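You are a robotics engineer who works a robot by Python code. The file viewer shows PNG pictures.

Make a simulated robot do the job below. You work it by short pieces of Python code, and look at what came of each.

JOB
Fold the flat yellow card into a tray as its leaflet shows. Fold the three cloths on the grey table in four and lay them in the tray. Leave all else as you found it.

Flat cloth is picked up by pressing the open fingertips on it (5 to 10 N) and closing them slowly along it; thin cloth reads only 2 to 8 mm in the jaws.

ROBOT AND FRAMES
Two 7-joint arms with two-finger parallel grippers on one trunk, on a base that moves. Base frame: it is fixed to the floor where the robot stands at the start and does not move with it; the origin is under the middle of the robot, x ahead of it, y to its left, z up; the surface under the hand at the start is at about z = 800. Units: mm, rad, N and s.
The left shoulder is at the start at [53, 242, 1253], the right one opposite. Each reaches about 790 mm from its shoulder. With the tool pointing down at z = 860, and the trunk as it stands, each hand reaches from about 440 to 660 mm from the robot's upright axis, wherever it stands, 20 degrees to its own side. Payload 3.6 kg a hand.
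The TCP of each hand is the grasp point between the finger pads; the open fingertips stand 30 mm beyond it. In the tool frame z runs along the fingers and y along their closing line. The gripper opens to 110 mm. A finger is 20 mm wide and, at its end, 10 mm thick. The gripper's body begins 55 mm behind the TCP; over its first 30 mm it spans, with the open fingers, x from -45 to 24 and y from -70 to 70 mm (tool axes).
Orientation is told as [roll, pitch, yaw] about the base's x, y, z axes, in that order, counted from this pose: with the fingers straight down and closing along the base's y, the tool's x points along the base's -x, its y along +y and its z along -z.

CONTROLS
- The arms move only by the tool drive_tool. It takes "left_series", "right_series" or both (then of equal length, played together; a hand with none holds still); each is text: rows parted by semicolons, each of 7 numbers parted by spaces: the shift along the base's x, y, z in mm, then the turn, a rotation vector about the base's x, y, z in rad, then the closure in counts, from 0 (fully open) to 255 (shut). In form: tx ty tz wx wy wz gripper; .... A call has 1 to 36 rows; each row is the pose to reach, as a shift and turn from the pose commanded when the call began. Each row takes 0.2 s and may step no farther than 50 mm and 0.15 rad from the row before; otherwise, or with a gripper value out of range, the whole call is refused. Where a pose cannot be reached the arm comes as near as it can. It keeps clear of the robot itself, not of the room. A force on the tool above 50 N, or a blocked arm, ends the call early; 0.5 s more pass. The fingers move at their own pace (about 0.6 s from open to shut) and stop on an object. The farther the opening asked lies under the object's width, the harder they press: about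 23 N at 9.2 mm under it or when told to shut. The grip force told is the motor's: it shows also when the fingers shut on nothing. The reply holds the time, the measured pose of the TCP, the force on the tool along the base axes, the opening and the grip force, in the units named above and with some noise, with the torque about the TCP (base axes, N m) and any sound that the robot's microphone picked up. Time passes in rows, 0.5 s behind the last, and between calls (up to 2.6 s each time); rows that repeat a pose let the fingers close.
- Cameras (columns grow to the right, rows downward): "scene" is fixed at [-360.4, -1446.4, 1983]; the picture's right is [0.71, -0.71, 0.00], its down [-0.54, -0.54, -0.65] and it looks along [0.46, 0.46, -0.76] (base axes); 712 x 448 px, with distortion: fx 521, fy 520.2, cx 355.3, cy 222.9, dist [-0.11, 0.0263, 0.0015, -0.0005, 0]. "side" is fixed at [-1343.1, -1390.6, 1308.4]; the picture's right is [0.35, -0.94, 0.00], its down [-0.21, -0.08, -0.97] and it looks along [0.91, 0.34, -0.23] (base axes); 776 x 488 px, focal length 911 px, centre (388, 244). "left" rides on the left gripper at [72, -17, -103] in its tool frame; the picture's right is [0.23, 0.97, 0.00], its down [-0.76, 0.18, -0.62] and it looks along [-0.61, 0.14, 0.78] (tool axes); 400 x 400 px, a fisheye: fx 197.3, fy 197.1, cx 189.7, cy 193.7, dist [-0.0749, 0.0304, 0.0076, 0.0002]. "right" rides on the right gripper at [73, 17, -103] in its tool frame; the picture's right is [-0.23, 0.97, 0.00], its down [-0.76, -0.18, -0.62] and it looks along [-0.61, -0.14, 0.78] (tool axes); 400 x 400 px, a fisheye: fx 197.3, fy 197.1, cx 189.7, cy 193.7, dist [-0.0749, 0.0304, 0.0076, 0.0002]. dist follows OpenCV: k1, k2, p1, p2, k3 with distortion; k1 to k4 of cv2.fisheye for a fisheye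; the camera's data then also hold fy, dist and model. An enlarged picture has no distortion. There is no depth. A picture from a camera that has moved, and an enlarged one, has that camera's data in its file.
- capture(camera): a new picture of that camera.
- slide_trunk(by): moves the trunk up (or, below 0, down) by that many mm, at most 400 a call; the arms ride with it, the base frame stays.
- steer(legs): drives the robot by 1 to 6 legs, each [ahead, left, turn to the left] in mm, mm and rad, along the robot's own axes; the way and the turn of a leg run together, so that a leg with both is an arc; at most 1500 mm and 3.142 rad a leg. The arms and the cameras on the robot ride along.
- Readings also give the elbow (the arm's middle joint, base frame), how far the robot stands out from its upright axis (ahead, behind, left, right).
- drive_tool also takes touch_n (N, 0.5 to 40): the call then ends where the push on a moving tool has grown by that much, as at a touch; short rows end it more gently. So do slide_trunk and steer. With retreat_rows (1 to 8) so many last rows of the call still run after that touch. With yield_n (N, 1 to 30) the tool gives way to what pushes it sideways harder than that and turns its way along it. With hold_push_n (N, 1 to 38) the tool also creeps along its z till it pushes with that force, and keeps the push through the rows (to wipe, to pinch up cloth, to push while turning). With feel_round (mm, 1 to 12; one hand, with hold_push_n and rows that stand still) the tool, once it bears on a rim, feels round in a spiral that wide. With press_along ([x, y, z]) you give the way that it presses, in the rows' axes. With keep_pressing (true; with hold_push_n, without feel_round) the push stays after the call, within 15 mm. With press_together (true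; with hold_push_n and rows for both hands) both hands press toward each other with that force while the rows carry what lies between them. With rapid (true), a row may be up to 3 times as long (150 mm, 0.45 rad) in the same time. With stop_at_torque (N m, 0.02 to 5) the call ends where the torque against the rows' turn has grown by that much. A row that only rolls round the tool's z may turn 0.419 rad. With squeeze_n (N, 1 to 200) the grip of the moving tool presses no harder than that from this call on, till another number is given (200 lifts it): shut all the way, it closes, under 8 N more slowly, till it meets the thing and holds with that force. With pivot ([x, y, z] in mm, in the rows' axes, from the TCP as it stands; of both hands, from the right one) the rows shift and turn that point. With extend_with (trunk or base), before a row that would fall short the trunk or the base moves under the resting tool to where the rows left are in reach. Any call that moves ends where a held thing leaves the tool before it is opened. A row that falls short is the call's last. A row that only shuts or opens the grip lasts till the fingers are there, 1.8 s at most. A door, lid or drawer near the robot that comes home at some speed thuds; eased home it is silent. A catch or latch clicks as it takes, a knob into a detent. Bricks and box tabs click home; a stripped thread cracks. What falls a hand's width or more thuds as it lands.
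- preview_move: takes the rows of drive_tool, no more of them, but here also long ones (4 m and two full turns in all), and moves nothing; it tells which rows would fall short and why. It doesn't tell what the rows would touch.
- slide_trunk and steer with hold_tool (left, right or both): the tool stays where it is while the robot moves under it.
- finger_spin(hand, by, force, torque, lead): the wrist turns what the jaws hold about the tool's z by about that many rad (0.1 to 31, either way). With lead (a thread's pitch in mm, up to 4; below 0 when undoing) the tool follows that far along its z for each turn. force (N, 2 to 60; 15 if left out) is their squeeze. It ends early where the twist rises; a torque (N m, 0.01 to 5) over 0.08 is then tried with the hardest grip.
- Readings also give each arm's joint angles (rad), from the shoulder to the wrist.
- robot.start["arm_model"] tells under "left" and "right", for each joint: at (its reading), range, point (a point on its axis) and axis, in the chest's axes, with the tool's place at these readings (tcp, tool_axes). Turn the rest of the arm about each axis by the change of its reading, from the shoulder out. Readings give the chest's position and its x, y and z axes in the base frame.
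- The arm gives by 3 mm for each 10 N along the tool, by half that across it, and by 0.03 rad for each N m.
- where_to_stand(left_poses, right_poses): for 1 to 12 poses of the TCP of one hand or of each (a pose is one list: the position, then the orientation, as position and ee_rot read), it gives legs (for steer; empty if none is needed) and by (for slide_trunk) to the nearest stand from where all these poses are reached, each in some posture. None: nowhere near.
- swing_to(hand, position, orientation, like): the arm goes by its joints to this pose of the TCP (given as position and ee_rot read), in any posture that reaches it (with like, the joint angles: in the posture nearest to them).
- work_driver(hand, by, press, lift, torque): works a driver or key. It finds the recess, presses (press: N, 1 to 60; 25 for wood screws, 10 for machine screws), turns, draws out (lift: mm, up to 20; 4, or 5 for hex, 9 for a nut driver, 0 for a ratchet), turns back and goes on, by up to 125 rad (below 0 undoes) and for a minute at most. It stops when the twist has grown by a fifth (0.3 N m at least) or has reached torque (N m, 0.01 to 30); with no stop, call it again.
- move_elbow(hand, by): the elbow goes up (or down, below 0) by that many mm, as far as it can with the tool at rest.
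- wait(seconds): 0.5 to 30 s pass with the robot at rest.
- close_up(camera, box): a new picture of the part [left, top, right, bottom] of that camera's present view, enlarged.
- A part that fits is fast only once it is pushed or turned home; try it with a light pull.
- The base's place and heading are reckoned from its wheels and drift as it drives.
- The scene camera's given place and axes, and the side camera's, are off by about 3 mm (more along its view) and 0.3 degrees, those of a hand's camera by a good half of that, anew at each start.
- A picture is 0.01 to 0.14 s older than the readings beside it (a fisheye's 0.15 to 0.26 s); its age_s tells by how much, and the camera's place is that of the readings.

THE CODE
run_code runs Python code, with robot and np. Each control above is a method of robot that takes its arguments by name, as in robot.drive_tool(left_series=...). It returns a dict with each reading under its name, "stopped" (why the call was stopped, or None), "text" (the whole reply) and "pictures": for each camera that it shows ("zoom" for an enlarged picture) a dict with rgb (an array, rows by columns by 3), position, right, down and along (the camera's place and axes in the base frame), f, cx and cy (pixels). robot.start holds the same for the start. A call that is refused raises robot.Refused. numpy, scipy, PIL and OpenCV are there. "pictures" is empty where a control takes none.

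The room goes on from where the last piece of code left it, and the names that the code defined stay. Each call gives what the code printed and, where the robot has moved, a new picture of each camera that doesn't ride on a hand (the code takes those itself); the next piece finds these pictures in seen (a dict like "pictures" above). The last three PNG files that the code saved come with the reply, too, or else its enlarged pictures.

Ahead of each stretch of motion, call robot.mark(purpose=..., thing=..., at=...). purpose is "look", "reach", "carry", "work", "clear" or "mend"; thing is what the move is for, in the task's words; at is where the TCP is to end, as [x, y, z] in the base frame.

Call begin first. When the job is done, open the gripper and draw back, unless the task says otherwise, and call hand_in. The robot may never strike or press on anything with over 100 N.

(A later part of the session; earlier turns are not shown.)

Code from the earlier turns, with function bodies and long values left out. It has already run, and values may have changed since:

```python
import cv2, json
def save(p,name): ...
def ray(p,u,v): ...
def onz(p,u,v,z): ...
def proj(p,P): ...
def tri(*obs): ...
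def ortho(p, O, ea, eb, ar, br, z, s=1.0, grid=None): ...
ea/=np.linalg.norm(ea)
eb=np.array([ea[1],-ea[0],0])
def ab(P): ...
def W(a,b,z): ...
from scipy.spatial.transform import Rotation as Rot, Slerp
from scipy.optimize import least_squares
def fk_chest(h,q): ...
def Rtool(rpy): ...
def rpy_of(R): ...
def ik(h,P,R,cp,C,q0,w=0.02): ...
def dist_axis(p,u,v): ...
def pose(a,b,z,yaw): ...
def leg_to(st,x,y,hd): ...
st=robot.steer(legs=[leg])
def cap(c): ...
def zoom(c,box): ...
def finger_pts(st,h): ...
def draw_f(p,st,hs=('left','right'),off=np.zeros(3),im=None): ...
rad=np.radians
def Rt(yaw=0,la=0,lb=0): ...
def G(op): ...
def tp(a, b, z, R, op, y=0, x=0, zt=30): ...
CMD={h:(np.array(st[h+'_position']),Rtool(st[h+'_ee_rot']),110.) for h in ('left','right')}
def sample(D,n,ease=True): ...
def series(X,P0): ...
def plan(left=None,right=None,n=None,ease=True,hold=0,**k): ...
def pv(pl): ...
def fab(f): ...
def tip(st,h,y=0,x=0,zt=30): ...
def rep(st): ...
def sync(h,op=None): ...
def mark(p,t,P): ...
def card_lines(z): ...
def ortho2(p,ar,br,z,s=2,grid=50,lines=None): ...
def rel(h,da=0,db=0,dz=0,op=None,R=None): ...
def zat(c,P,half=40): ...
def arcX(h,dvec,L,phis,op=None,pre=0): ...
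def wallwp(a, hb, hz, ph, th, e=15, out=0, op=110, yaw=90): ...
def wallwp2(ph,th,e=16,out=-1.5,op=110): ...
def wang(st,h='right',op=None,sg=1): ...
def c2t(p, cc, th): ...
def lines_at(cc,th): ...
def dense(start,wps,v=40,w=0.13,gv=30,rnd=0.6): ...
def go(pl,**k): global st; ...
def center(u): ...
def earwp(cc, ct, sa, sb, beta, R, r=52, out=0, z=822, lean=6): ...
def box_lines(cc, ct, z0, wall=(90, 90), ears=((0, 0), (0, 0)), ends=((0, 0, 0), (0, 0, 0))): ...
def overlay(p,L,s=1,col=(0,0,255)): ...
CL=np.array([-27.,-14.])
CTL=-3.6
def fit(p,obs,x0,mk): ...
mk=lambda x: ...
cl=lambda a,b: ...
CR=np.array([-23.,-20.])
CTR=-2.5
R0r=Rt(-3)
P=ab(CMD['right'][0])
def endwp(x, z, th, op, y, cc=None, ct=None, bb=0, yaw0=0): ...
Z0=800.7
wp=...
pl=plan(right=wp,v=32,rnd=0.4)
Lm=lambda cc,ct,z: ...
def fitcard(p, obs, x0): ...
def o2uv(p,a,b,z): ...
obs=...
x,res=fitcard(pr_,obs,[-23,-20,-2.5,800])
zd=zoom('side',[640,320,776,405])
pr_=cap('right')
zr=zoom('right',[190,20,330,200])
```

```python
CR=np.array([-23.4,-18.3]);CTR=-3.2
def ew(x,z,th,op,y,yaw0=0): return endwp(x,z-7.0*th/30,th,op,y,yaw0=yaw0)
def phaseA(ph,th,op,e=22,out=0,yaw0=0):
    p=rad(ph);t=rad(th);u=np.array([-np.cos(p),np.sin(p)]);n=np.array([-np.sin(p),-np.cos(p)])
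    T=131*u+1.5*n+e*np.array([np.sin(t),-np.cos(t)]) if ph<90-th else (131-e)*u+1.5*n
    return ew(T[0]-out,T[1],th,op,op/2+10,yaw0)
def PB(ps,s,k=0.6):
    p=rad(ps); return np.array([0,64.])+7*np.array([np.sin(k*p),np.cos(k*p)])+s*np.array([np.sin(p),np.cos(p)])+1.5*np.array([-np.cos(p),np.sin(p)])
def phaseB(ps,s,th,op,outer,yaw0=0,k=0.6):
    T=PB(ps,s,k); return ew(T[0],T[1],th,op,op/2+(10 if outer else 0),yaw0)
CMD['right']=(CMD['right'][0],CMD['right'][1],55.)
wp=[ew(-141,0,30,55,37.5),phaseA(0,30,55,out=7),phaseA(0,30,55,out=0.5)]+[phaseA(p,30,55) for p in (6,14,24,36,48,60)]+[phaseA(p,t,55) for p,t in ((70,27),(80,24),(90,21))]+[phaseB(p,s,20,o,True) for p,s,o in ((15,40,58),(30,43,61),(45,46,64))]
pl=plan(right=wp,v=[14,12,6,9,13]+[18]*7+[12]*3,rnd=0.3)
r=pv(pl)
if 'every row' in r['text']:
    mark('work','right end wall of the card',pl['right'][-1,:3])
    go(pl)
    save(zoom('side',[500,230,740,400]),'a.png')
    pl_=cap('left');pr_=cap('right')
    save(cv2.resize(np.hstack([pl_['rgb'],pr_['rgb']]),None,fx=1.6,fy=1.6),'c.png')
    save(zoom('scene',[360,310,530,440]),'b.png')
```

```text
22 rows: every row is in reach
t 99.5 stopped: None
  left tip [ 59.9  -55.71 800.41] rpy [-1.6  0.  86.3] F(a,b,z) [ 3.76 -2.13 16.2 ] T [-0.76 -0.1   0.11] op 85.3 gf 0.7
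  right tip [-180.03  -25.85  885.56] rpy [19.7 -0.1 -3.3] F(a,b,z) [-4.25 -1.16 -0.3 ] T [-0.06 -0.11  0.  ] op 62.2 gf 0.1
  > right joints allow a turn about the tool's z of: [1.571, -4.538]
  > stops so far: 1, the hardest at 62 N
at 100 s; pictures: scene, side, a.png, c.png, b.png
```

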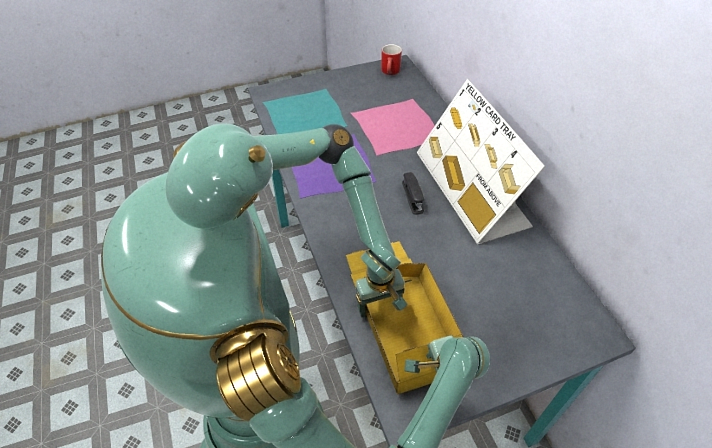

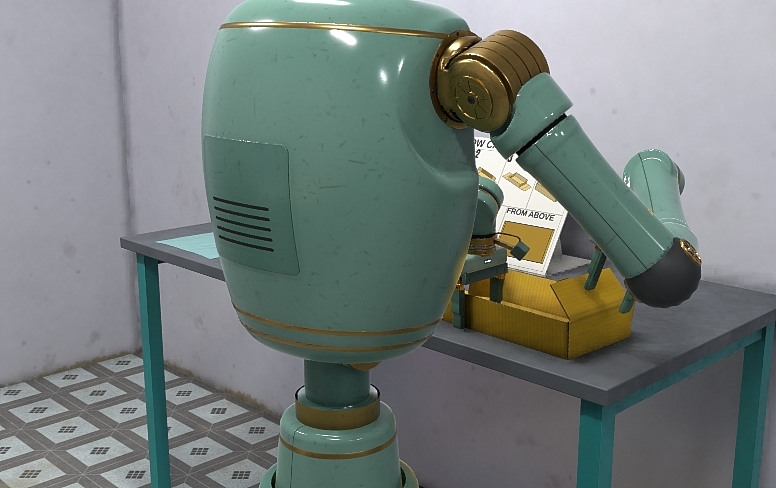

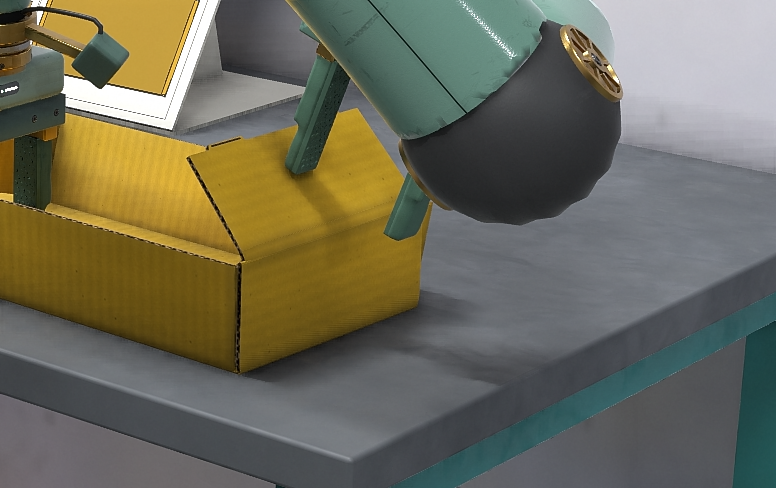

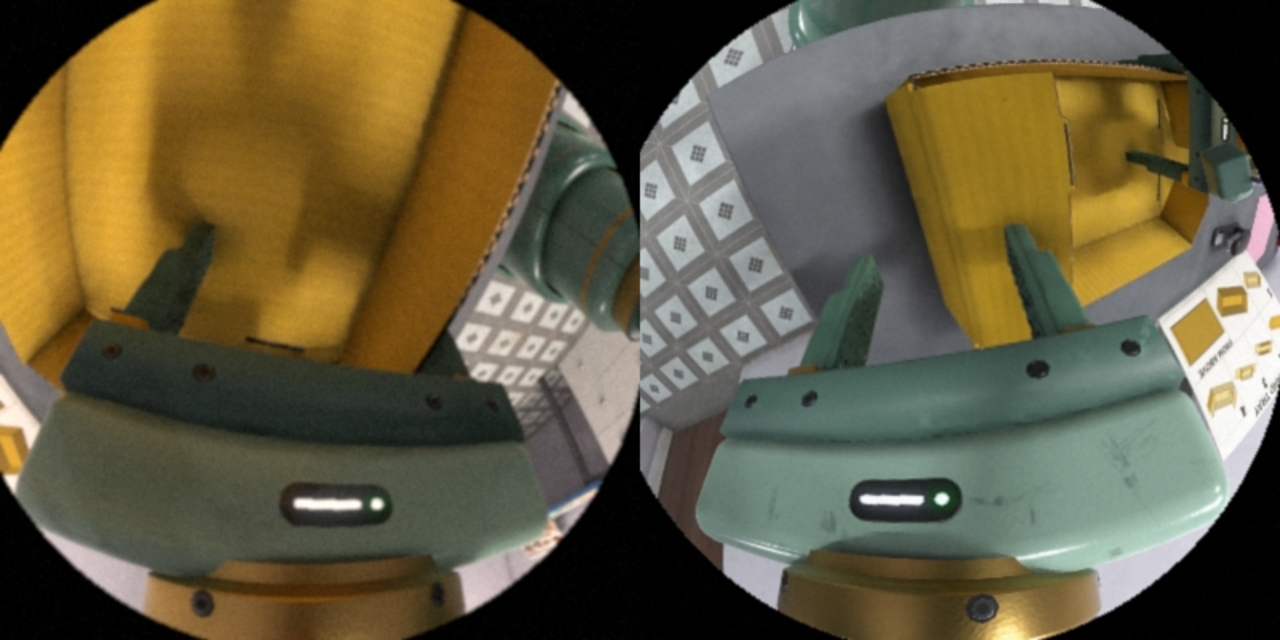

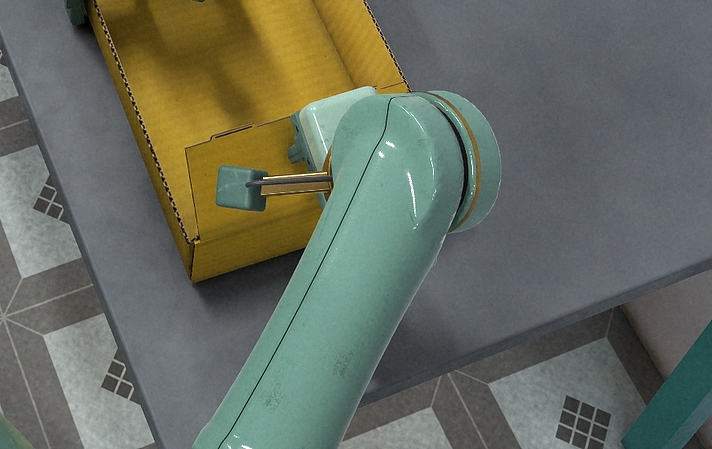

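```python
pr_=cap('right');pl_=cap('left')
Lm=lambda cc,ct,z,e=(90,25,20):box_lines(cc,ct,z,(87,76),((77,77),(90,90)),((0,0,0),e))
zd=zoom('side',[440,240,680,390])
save(cv2.resize(overlay(zd,Lm((-29,-14),-2.8,797.7)),None,fx=1.5,fy=1.5),'a.png')
save(np.hstack([overlay(pl_,Lm(CL,CTL,801),1.7),overlay(pr_,Lm(CR,CTR,796),1.7)]),'b.png')
zs=zoom('scene',[330,230,520,420]); save(overlay(zs,Lm((-29,-14),-2.8,797.7),1.5),'c.png')
```

```text
at 100 s; pictures: a.png, b.png, c.png
```

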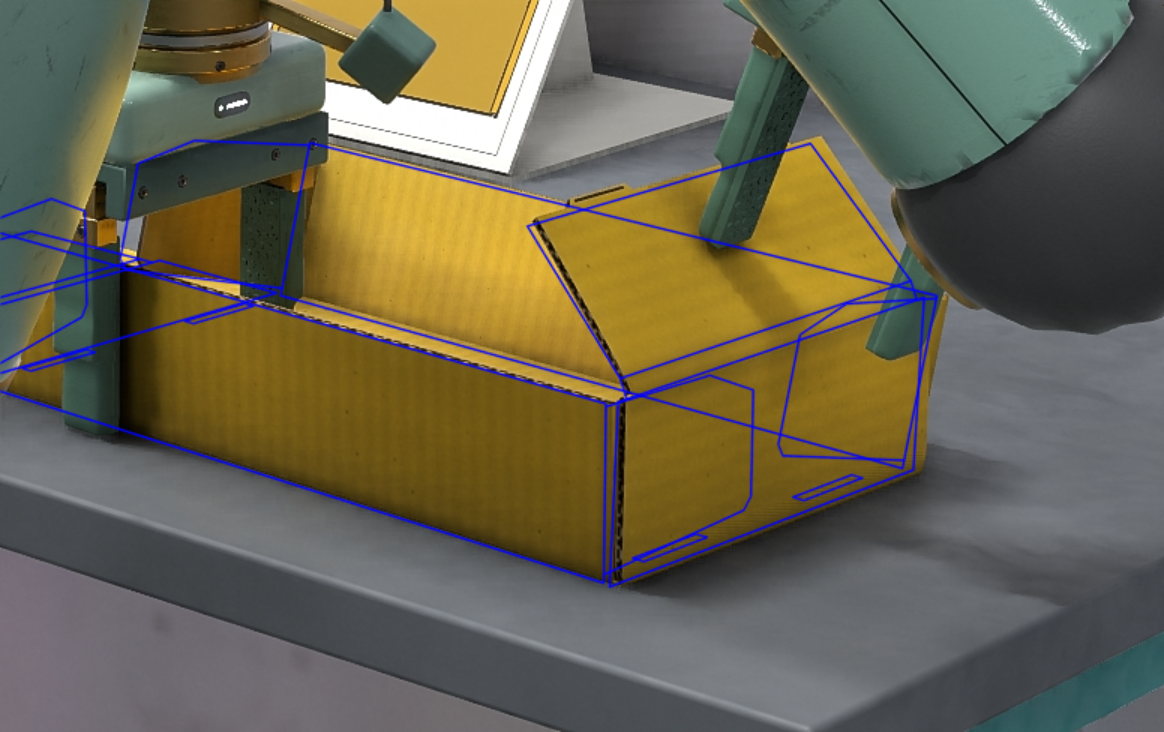

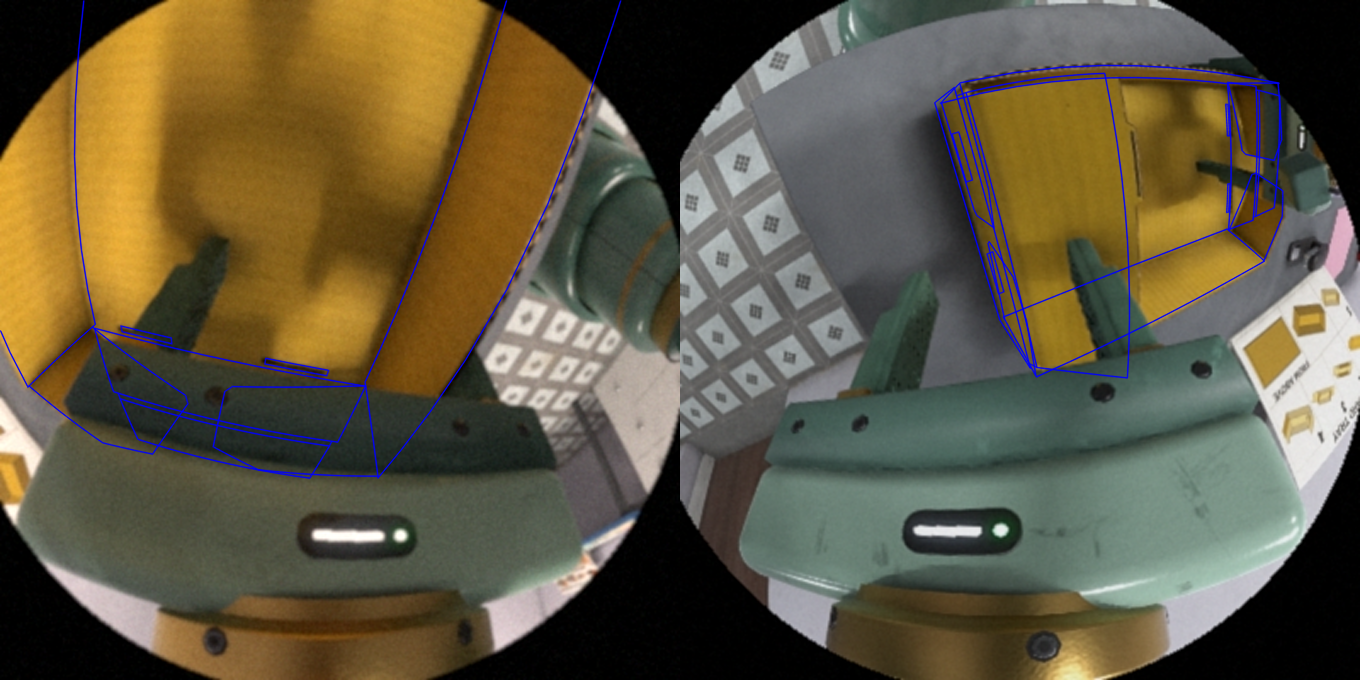

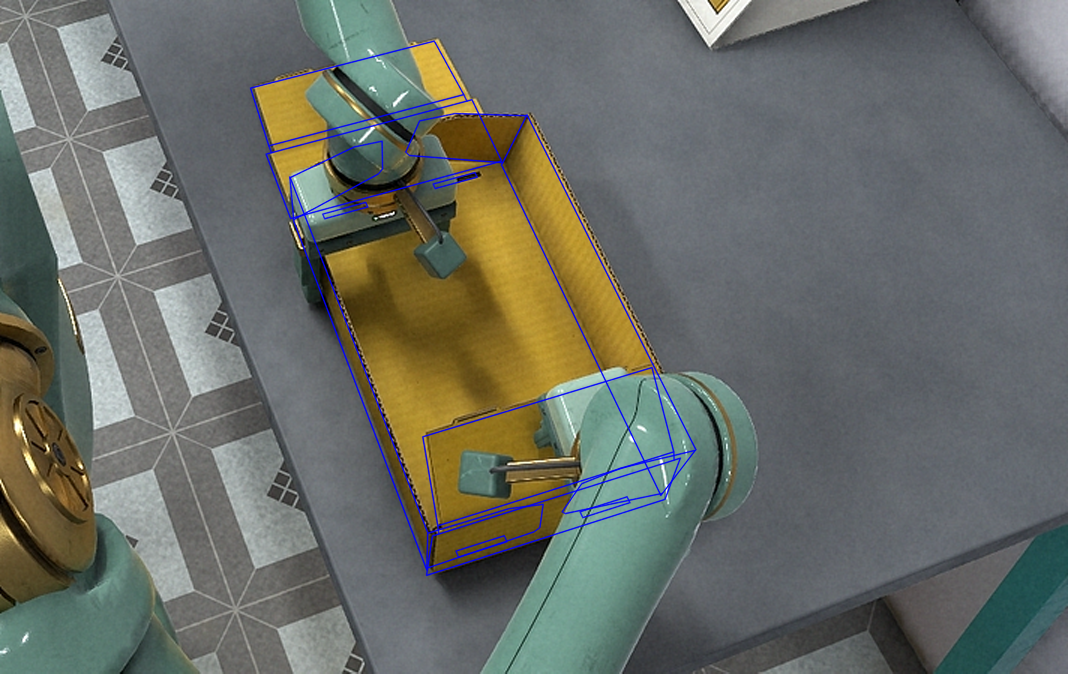

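```python
def pinchwp(ps,s,th,gap,yaw0=0,k=0.6):
    T=PB(ps,s,k); op=(T[0]+1.5+gap)/np.cos(rad(th)); return ew(T[0],T[1],th,op,op/2,yaw0)
wp=[phaseB(60,48,20,64,True),pinchwp(75,40,20,12),pinchwp(90,41,20,6),pinchwp(105,42,17,2.5),pinchwp(120,43,12,1.5)]
print([round(w[2],1) for w in wp])
pl=plan(right=wp,v=9,gv=5,rnd=0.3)
mark('work','right inner wall of the card',pl['right'][-1,:3])
go(pl)
save(zoom('side',[500,250,700,390]),'a.png')
pr_=cap('right');pl_=cap('left')
save(np.hstack([cv2.resize(pr_['rgb'],None,fx=1.7,fy=1.7),overlay(pr_,Lm(CR,CTR,798,(90,72,48)),1.7)]),'b.png')
save(zoom('scene',[360,310,530,440]),'c.png')
```

```text
[64, np.float64(60.3), np.float64(57.6), np.float64(53.5), np.float64(48.7)]
t 101.7 stopped: None
  left tip [ 59.9  -55.54 800.51] rpy [-1.6  0.2 86.3] F(a,b,z) [ 2.02 -1.13 16.1 ] T [-0.7  -0.09  0.11] op 85.0 gf 0.1
  right tip [-151.09  -24.23  839.82] rpy [12.6 -0.1 -3.3] F(a,b,z) [ 2.88 -0.42  2.7 ] T [-0.04  0.13  0.  ] op 48.5 gf 0.9
  > right joints allow a turn about the tool's z of: [1.571, -4.363]
  > stops so far: 1, the hardest at 62 N
at 102 s; pictures: scene, side, a.png, b.png, c.png
```

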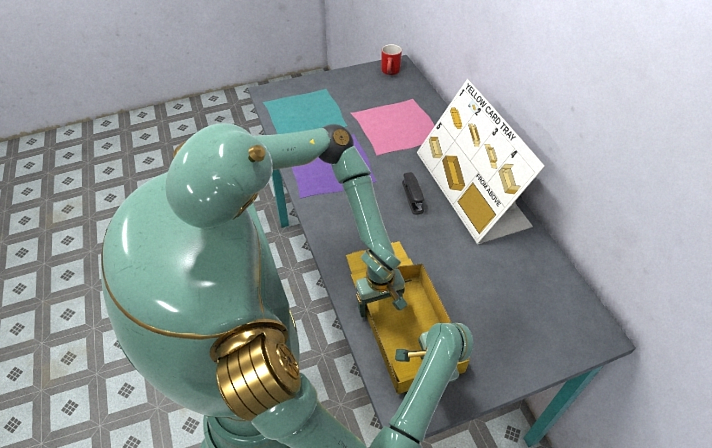

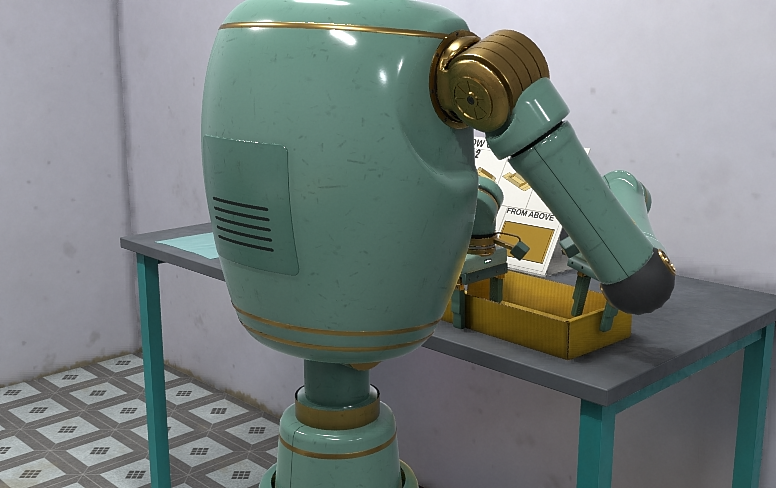

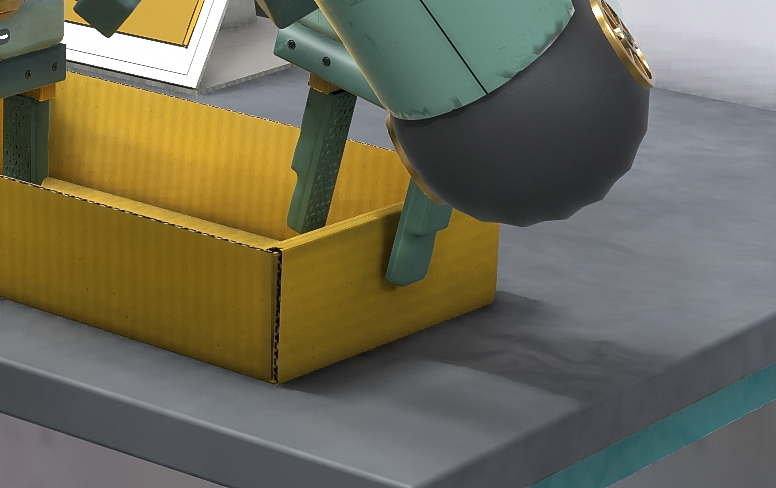

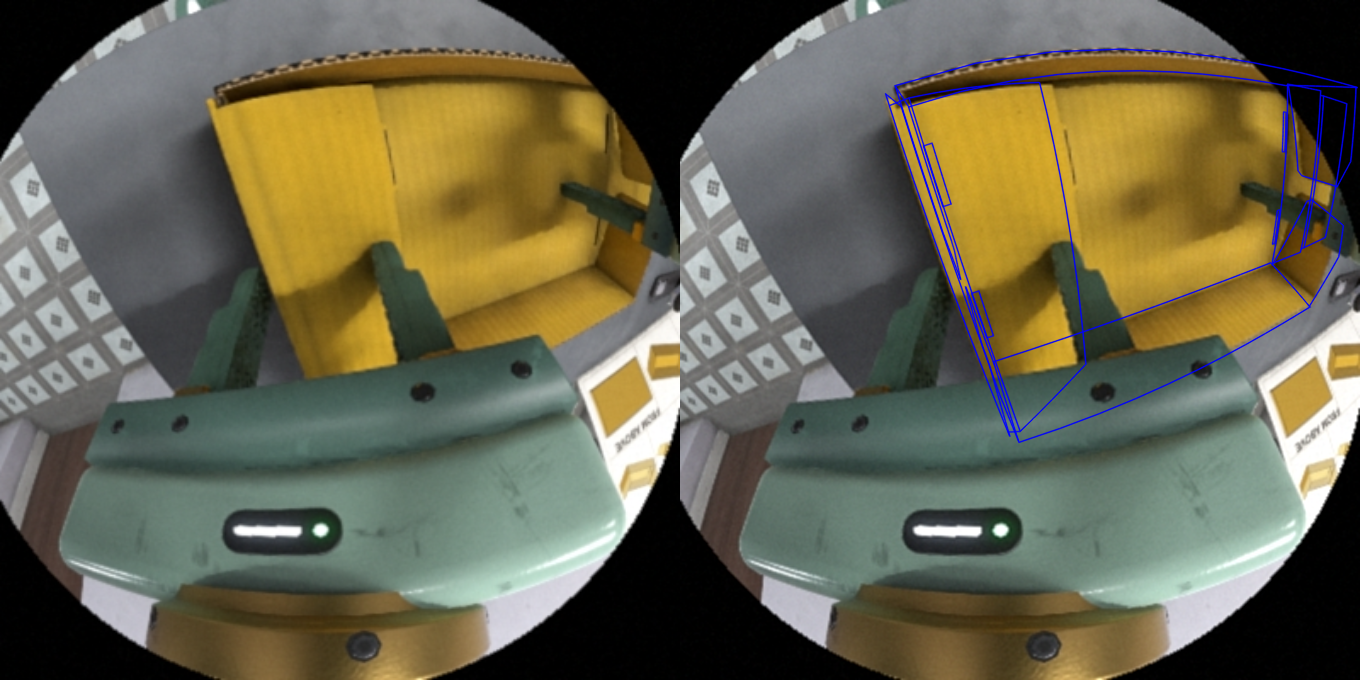

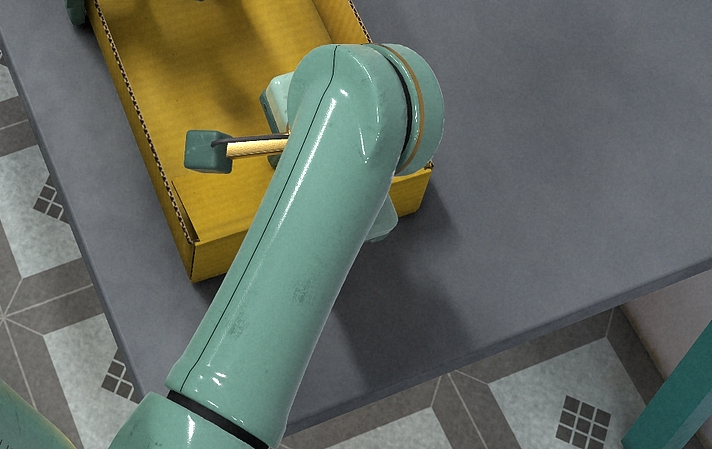

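```python
wp=[pinchwp(135,44,8,1),pinchwp(150,46,4,0.5),pinchwp(163,47,1,0,k=0.55),ew(4,17,0,13,0),ew(4,16,0,0,0)]
print([round(w[2],1) for w in wp],[ab(w[0]).round(1) for w in wp])
pl=plan(right=wp,v=7,gv=5.5,rnd=0.2,hold=1)
mark('work','right inner wall of the card',pl['right'][-1,:3])
go(pl)
save(zoom('side',[500,250,700,390]),'a.png')
pr_=cap('right');pl_=cap('left')
save(cv2.resize(np.hstack([pl_['rgb'],pr_['rgb']]),None,fx=1.6,fy=1.6),'b.png')
save(cv2.resize(zoom('right',[100,0,260,170])['rgb'],None,fx=2,fy=2,interpolation=cv2.INTER_CUBIC),'c.png')
```

```text
[np.float64(42.0), np.float64(33.4), np.float64(23.7), 13, 0] [array([-158.6,  -25.9,  860.7]), array([-160.1,  -25.9,  853.4]), array([-162.9,  -26.1,  849.8]), array([-168.7,  -26.4,  847.7]), array([-168.7,  -26.4,  846.7])]
t 104.2 stopped: None
  left tip [ 59.61 -55.55 800.51] rpy [-1.6  0.3 86.1] F(a,b,z) [ 0.48 -0.88 15.4 ] T [-0.72 -0.13  0.04] op 85.1 gf 0.2
  right tip [-162.24  -24.91  823.12] rpy [ 1.8 -0.3 -3.1] F(a,b,z) [ 9.87  0.49 14.5 ] T [-0.02  0.72 -0.01] op 21.8 gf 19.6
  > right joints allow a turn about the tool's z of: [1.745, -4.538]
  > stops so far: 1, the hardest at 62 N
at 104 s; pictures: scene, side, a.png, b.png, c.png
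```

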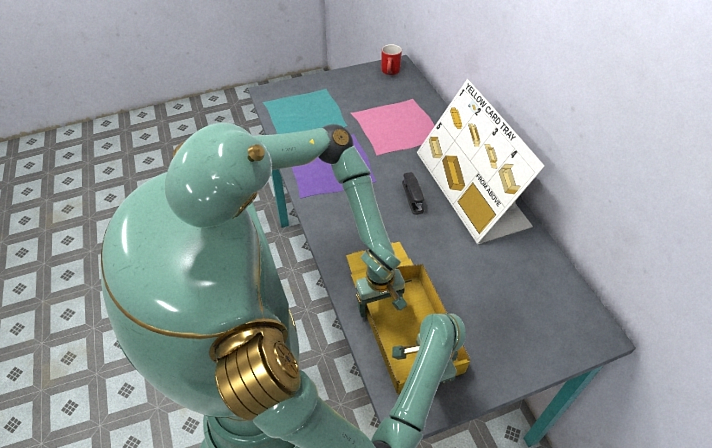

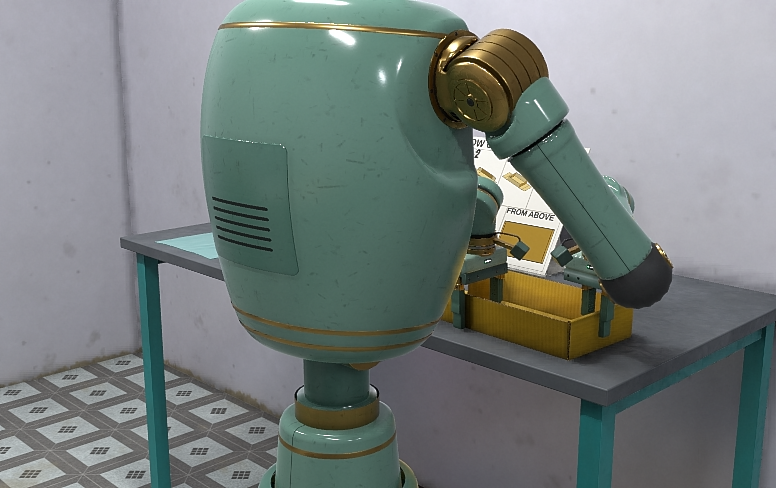

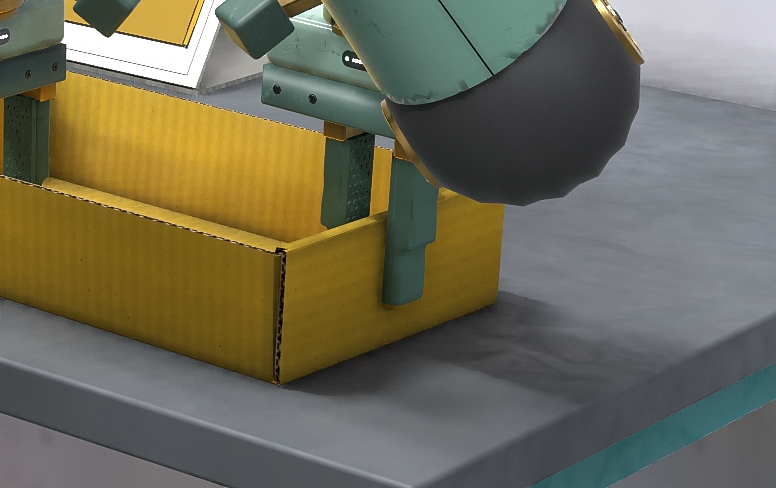

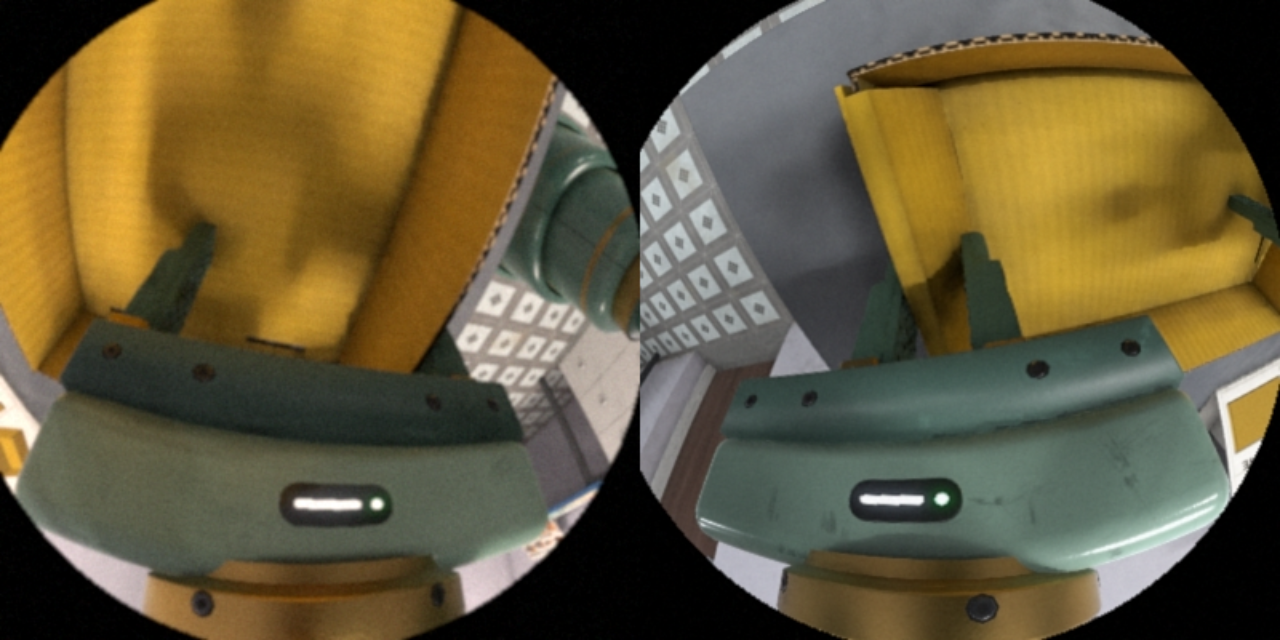

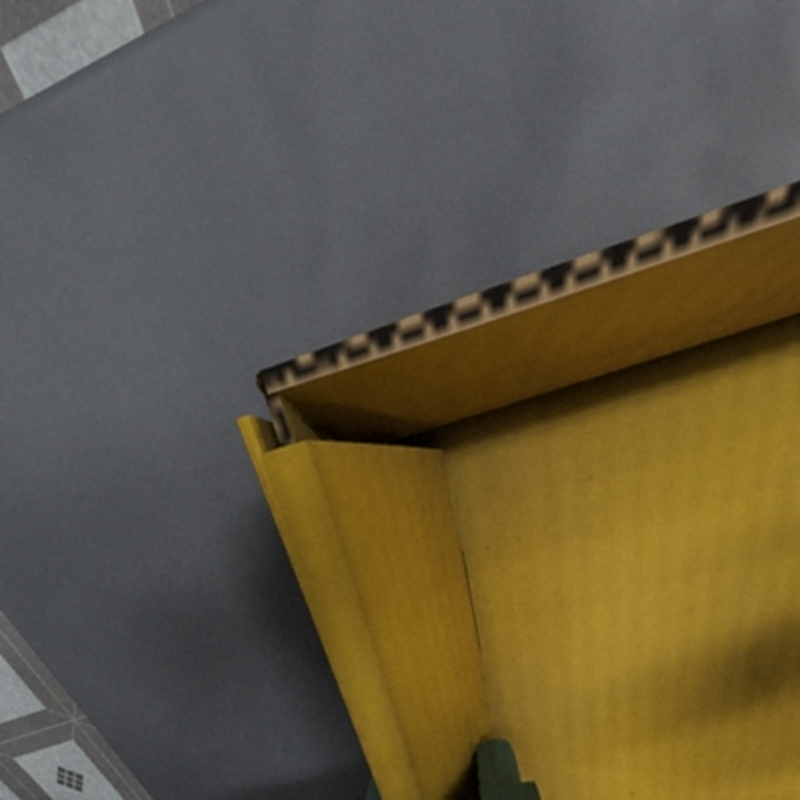

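```python
mark('work','right inner wall of the card',rel('right',dz=8)[0])
go(plan(right=[rel('right',dz=8)],n=3,ease=False,hold=1))
pr_=cap('right')
save(cv2.resize(zoom('right',[100,0,260,170])['rgb'],None,fx=2,fy=2,interpolation=cv2.INTER_CUBIC),'c.png')
save(zoom('side',[520,270,660,370]),'a.png')
```

```text
t 105.1 stopped: None
  left tip [ 57.61 -55.29 800.51] rpy [-1.5  0.4 85.8] F(a,b,z) [-2.   -1.51 15.3 ] T [-0.68 -0.18 -0.05] op 85.0 gf 0.0
  right tip [-165.4   -25.86  824.11] rpy [ 1.4 -0.2 -3.4] F(a,b,z) [ 7.39  1.06 -3.2 ] T [-0.13  0.63 -0.09] op 21.6 gf 18.6
  > right joints allow a turn about the tool's z of: [1.396, -4.538]
  > stops so far: 1, the hardest at 62 N
at 105 s; pictures: scene, side, c.png, a.png
```

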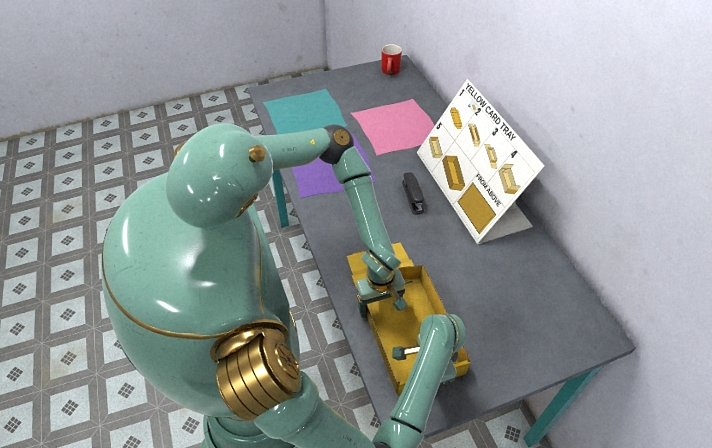

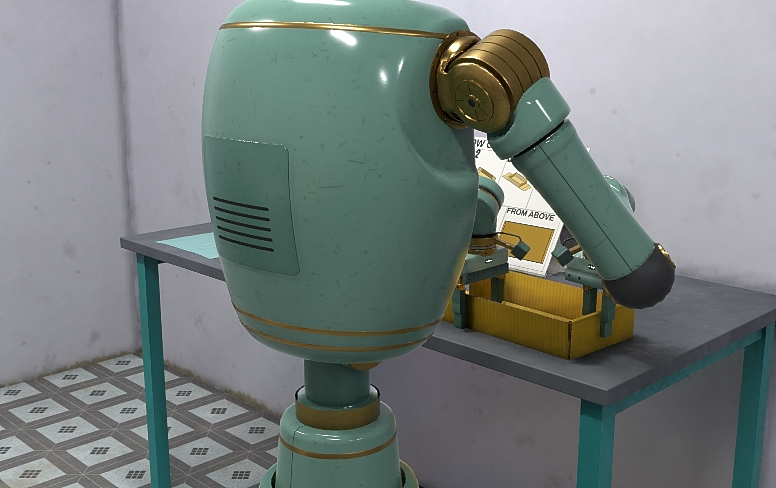

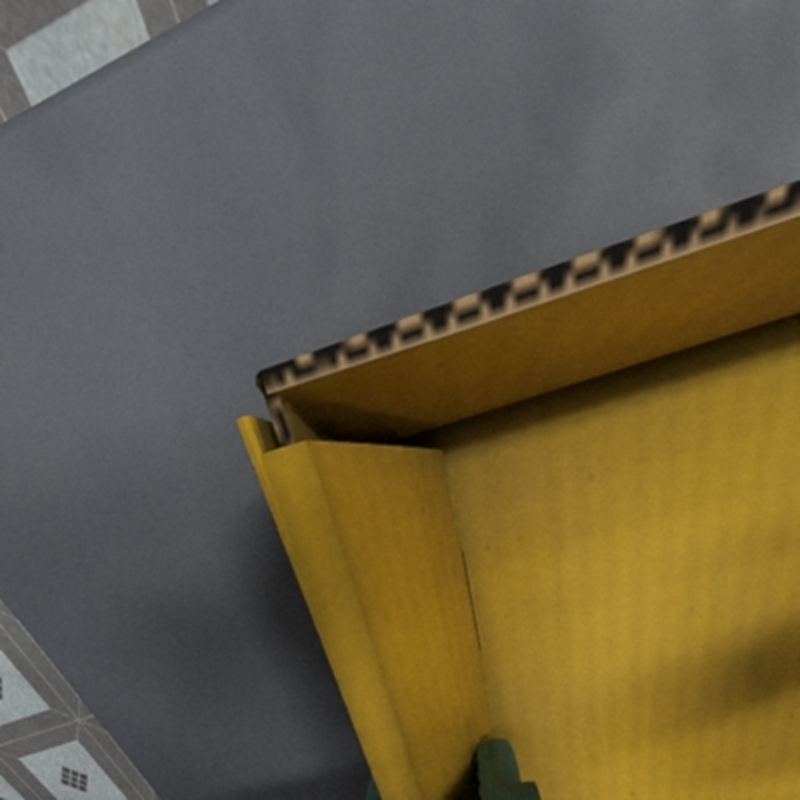

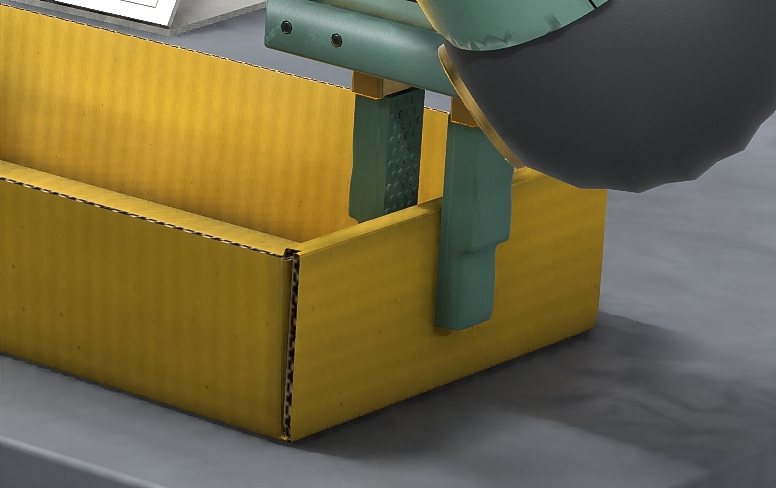

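```python
def zoomdir(c,P,half):
    p=cap(c); u,v=proj(p,P)[0]; u=np.clip(u,half,400-half); v=np.clip(v,half,400-half)
    return zoom(c,[u-half,v-half,u+half,v+half])
def big(p,s=2): return cv2.resize(p['rgb'],None,fx=s,fy=s,interpolation=cv2.INTER_CUBIC)
z1=zoomdir('right',W(-160,-95,835),40); z2=zoomdir('right',W(-150,-60,803),34)
save(np.hstack([big(z1,1.8),big(z2,1.8)]),'a.png')
zs=zoom('scene',[385,335,480,400]); save(big(zs,1.5),'b.png')
zd=zoom('side',[545,300,625,352]); save(big(zd,1.3),'c.png')
```

```text
at 105 s; pictures: a.png, b.png, c.png
```

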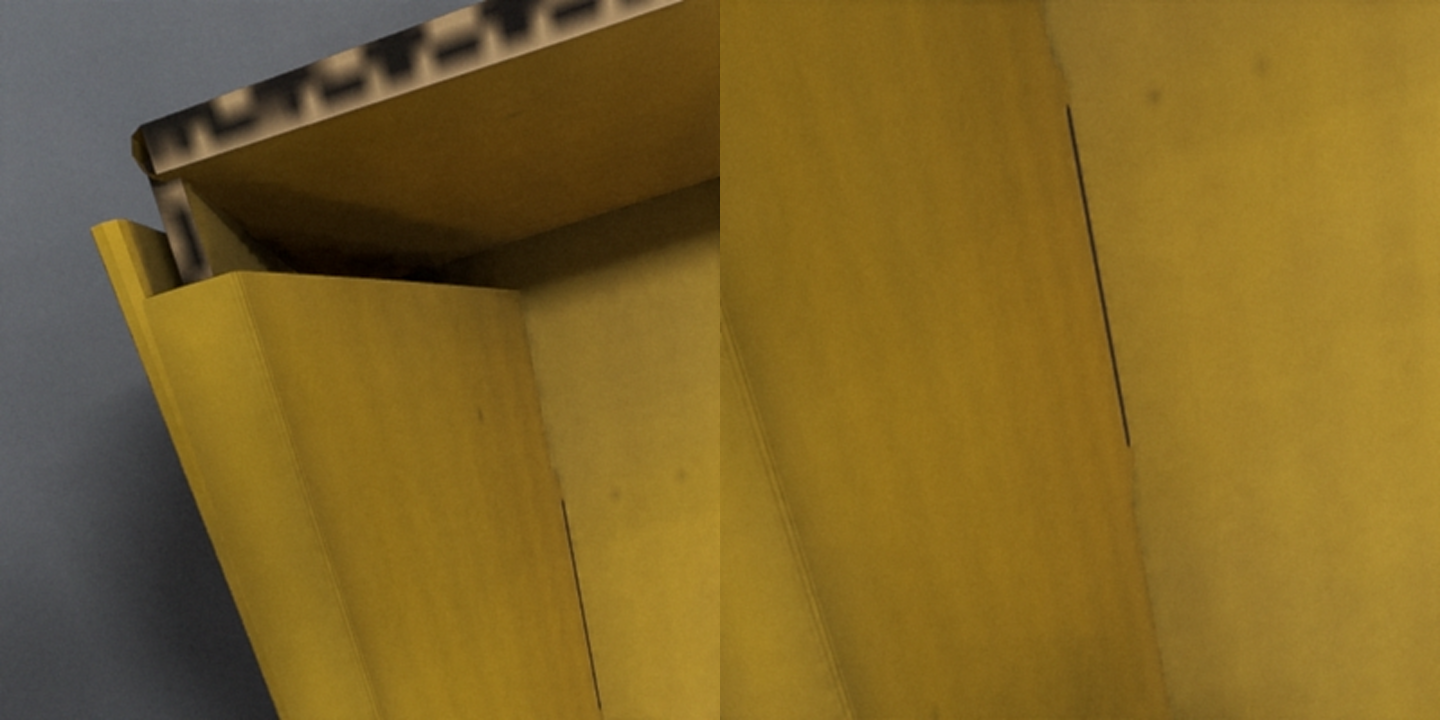

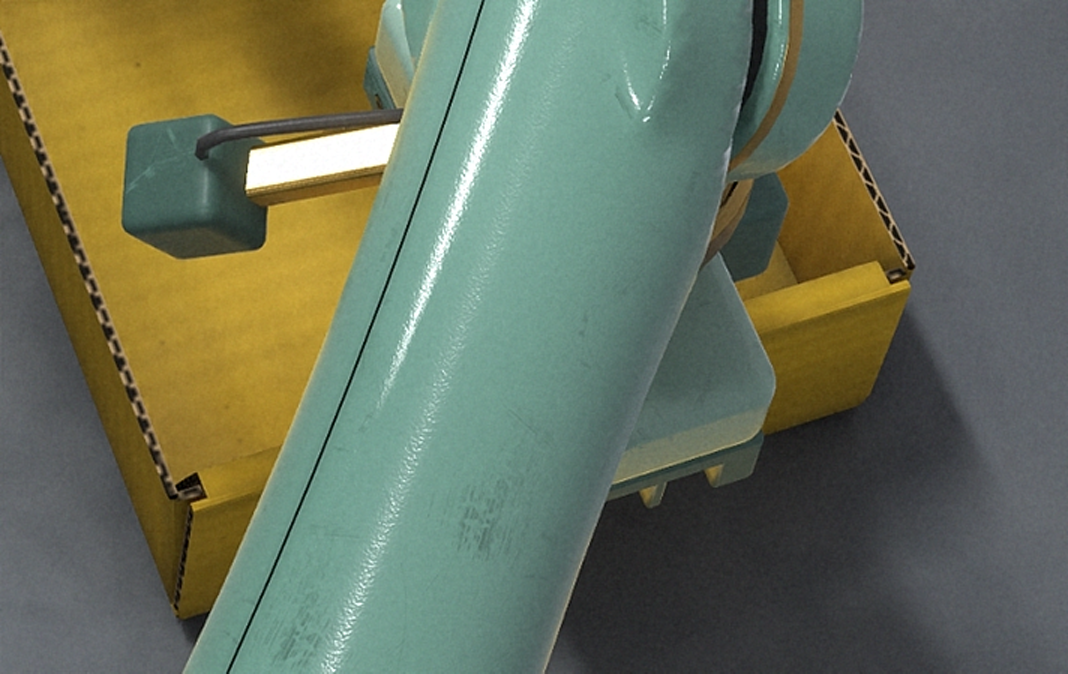

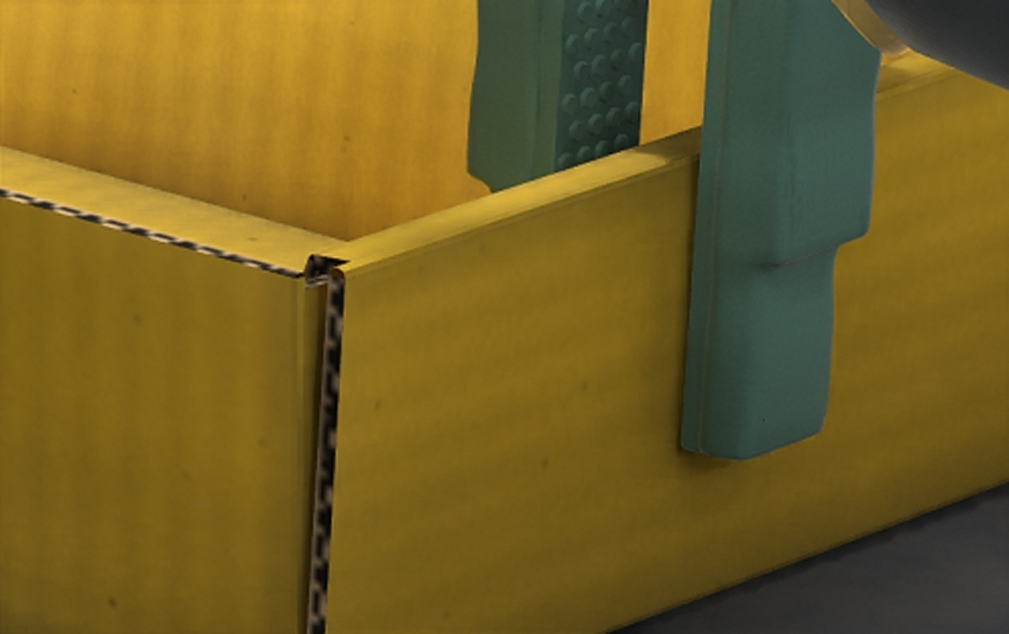

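```python
pr_=cap('right')
def cardpt(q,x): return W(*c2t(q[:2],x[:2],x[2]),x[3]+q[2])
def endpts(e):
    t=np.cumsum(rad(e)); d=[np.array([-np.cos(a),0,np.sin(a)]) for a in t]; n=[np.array([-np.sin(a),0,-np.cos(a)]) for a in t]
    P0=np.array([-149.5,0,0]);P1=P0+64*d[0];P2=P1+7*d[1];P3=P2+60*d[2]; return (P0,P1,P2,P3),d,n
Y=np.array([0,1.,0])
def f(x):
    P,d,n=endpts(x[4:7]); r=[]
    def add(q,uv,p=z1,w=1): r.extend(w*(proj(p,cardpt(q,x))[0]-np.array(uv)/1.8))
    add(P[1]-88.5*Y+1.5*n[0],(93,228)); add(P[1]-84*Y+1.5*n[1],(149,296),w=.4); add(P[2]-84*Y+1.06*(n[1]+n[2]),(236,271)); add(P[3]-81*Y+1.5*n[2],(520,290))
    add(P[3]-60*Y+1.5*n[2]+0.8*d[2],(563,500),w=0.2)
    # floor line of the near wall
    for uv in [(450,265),(715,180)]:
        A_=proj(z1,[cardpt(np.array([a,-85.5,1.5]),x) for a in (-130,-80)]); t=A_[1]-A_[0]; t/=np.linalg.norm(t); v=np.array(uv)/1.8-A_[0]; r.append(v[0]*t[1]-v[1]*t[0])
    r+= [(x[3]-800.7)/0.3,(x[2]+3.3)/0.3,(x[4]-89)/0.5]
    return np.array(r)
s=least_squares(f,[-26,-18,-3.3,800.7,89,90,73]); print(s.x,s.fun.round(1))
P,d,n=endpts(s.x[4:7]); print([p.round(1) for p in P],(P[3]+3.5*d[2]).round(1))
save(overlay(z1,box_lines(s.x[:2],s.x[2],s.x[3],(87,87),((77,77),(90,90)),((0,0,0),s.x[4:7])),1.8),'a.png')
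```

```text
[-25.48 -17.15  -2.99 800.6   89.    81.83  80.17] [ 0.4 -0.  -3.   1.8  0.4 -1.6  0.3  0.8 -0.1  0.1  0.7  0.2 -0.3  1.
  0. ]
[array([-149.5,    0. ,    0. ]), array([-150.6,    0. ,   64. ]), array([-143.7,    0. ,   65.1]), array([-124.2,    0. ,    8.4])] [-123.     0.     5.1]
at 105 s; pictures: a.png
```

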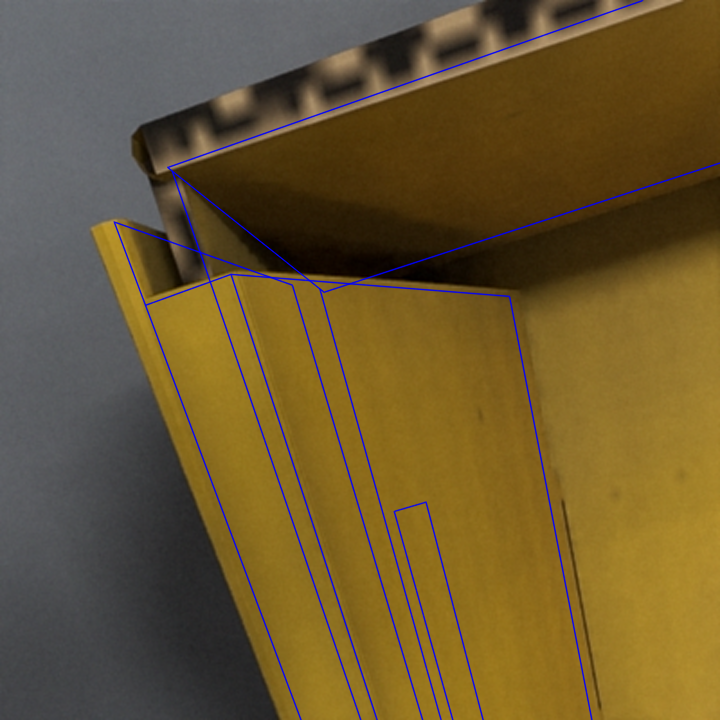

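```python
def rock(h,deg,piv,dx=0,dz=0,op=None):
    P,R,o=CMD[h]; axis=Rot.from_rotvec([0,0,rad(CTR)]).apply(eb); D=Rot.from_rotvec(axis*rad(deg)).as_matrix()
    Q=P+R@np.array(piv); return (Q+D@(P-Q)+dx*ea+np.array([0,0,dz]),D@R,o if op is None else op)
w_=rock('right',9,(0,-11,30),dx=-0.5,dz=-0.5)
mark('work','right inner wall of the card',w_[0])
go(plan(right=[w_],n=5,ease=False,hold=1))
z1=zoomdir('right',W(-160,-95,835),50); save(big(z1,1.8),'a.png')
save(zoom('side',[520,270,660,370]),'b.png')
```

```text
t 106.9 stopped: None
  left tip [ 57.96 -55.17 800.21] rpy [-1.6  0.4 85.8] F(a,b,z) [-2.46 -1.09 15.2 ] T [-0.68 -0.14 -0.06] op 85.1 gf 0.0
  right tip [-169.42  -25.5   825.38] rpy [ 7.8 -0.2 -3.2] F(a,b,z) [3.19 0.76 0.4 ] T [ 0.   -0.6  -0.01] op 13.4 gf 22.7
  > right joints allow a turn about the tool's z of: [1.571, -4.363]
  > stops so far: 1, the hardest at 62 N
at 107 s; pictures: scene, side, a.png, b.png
```

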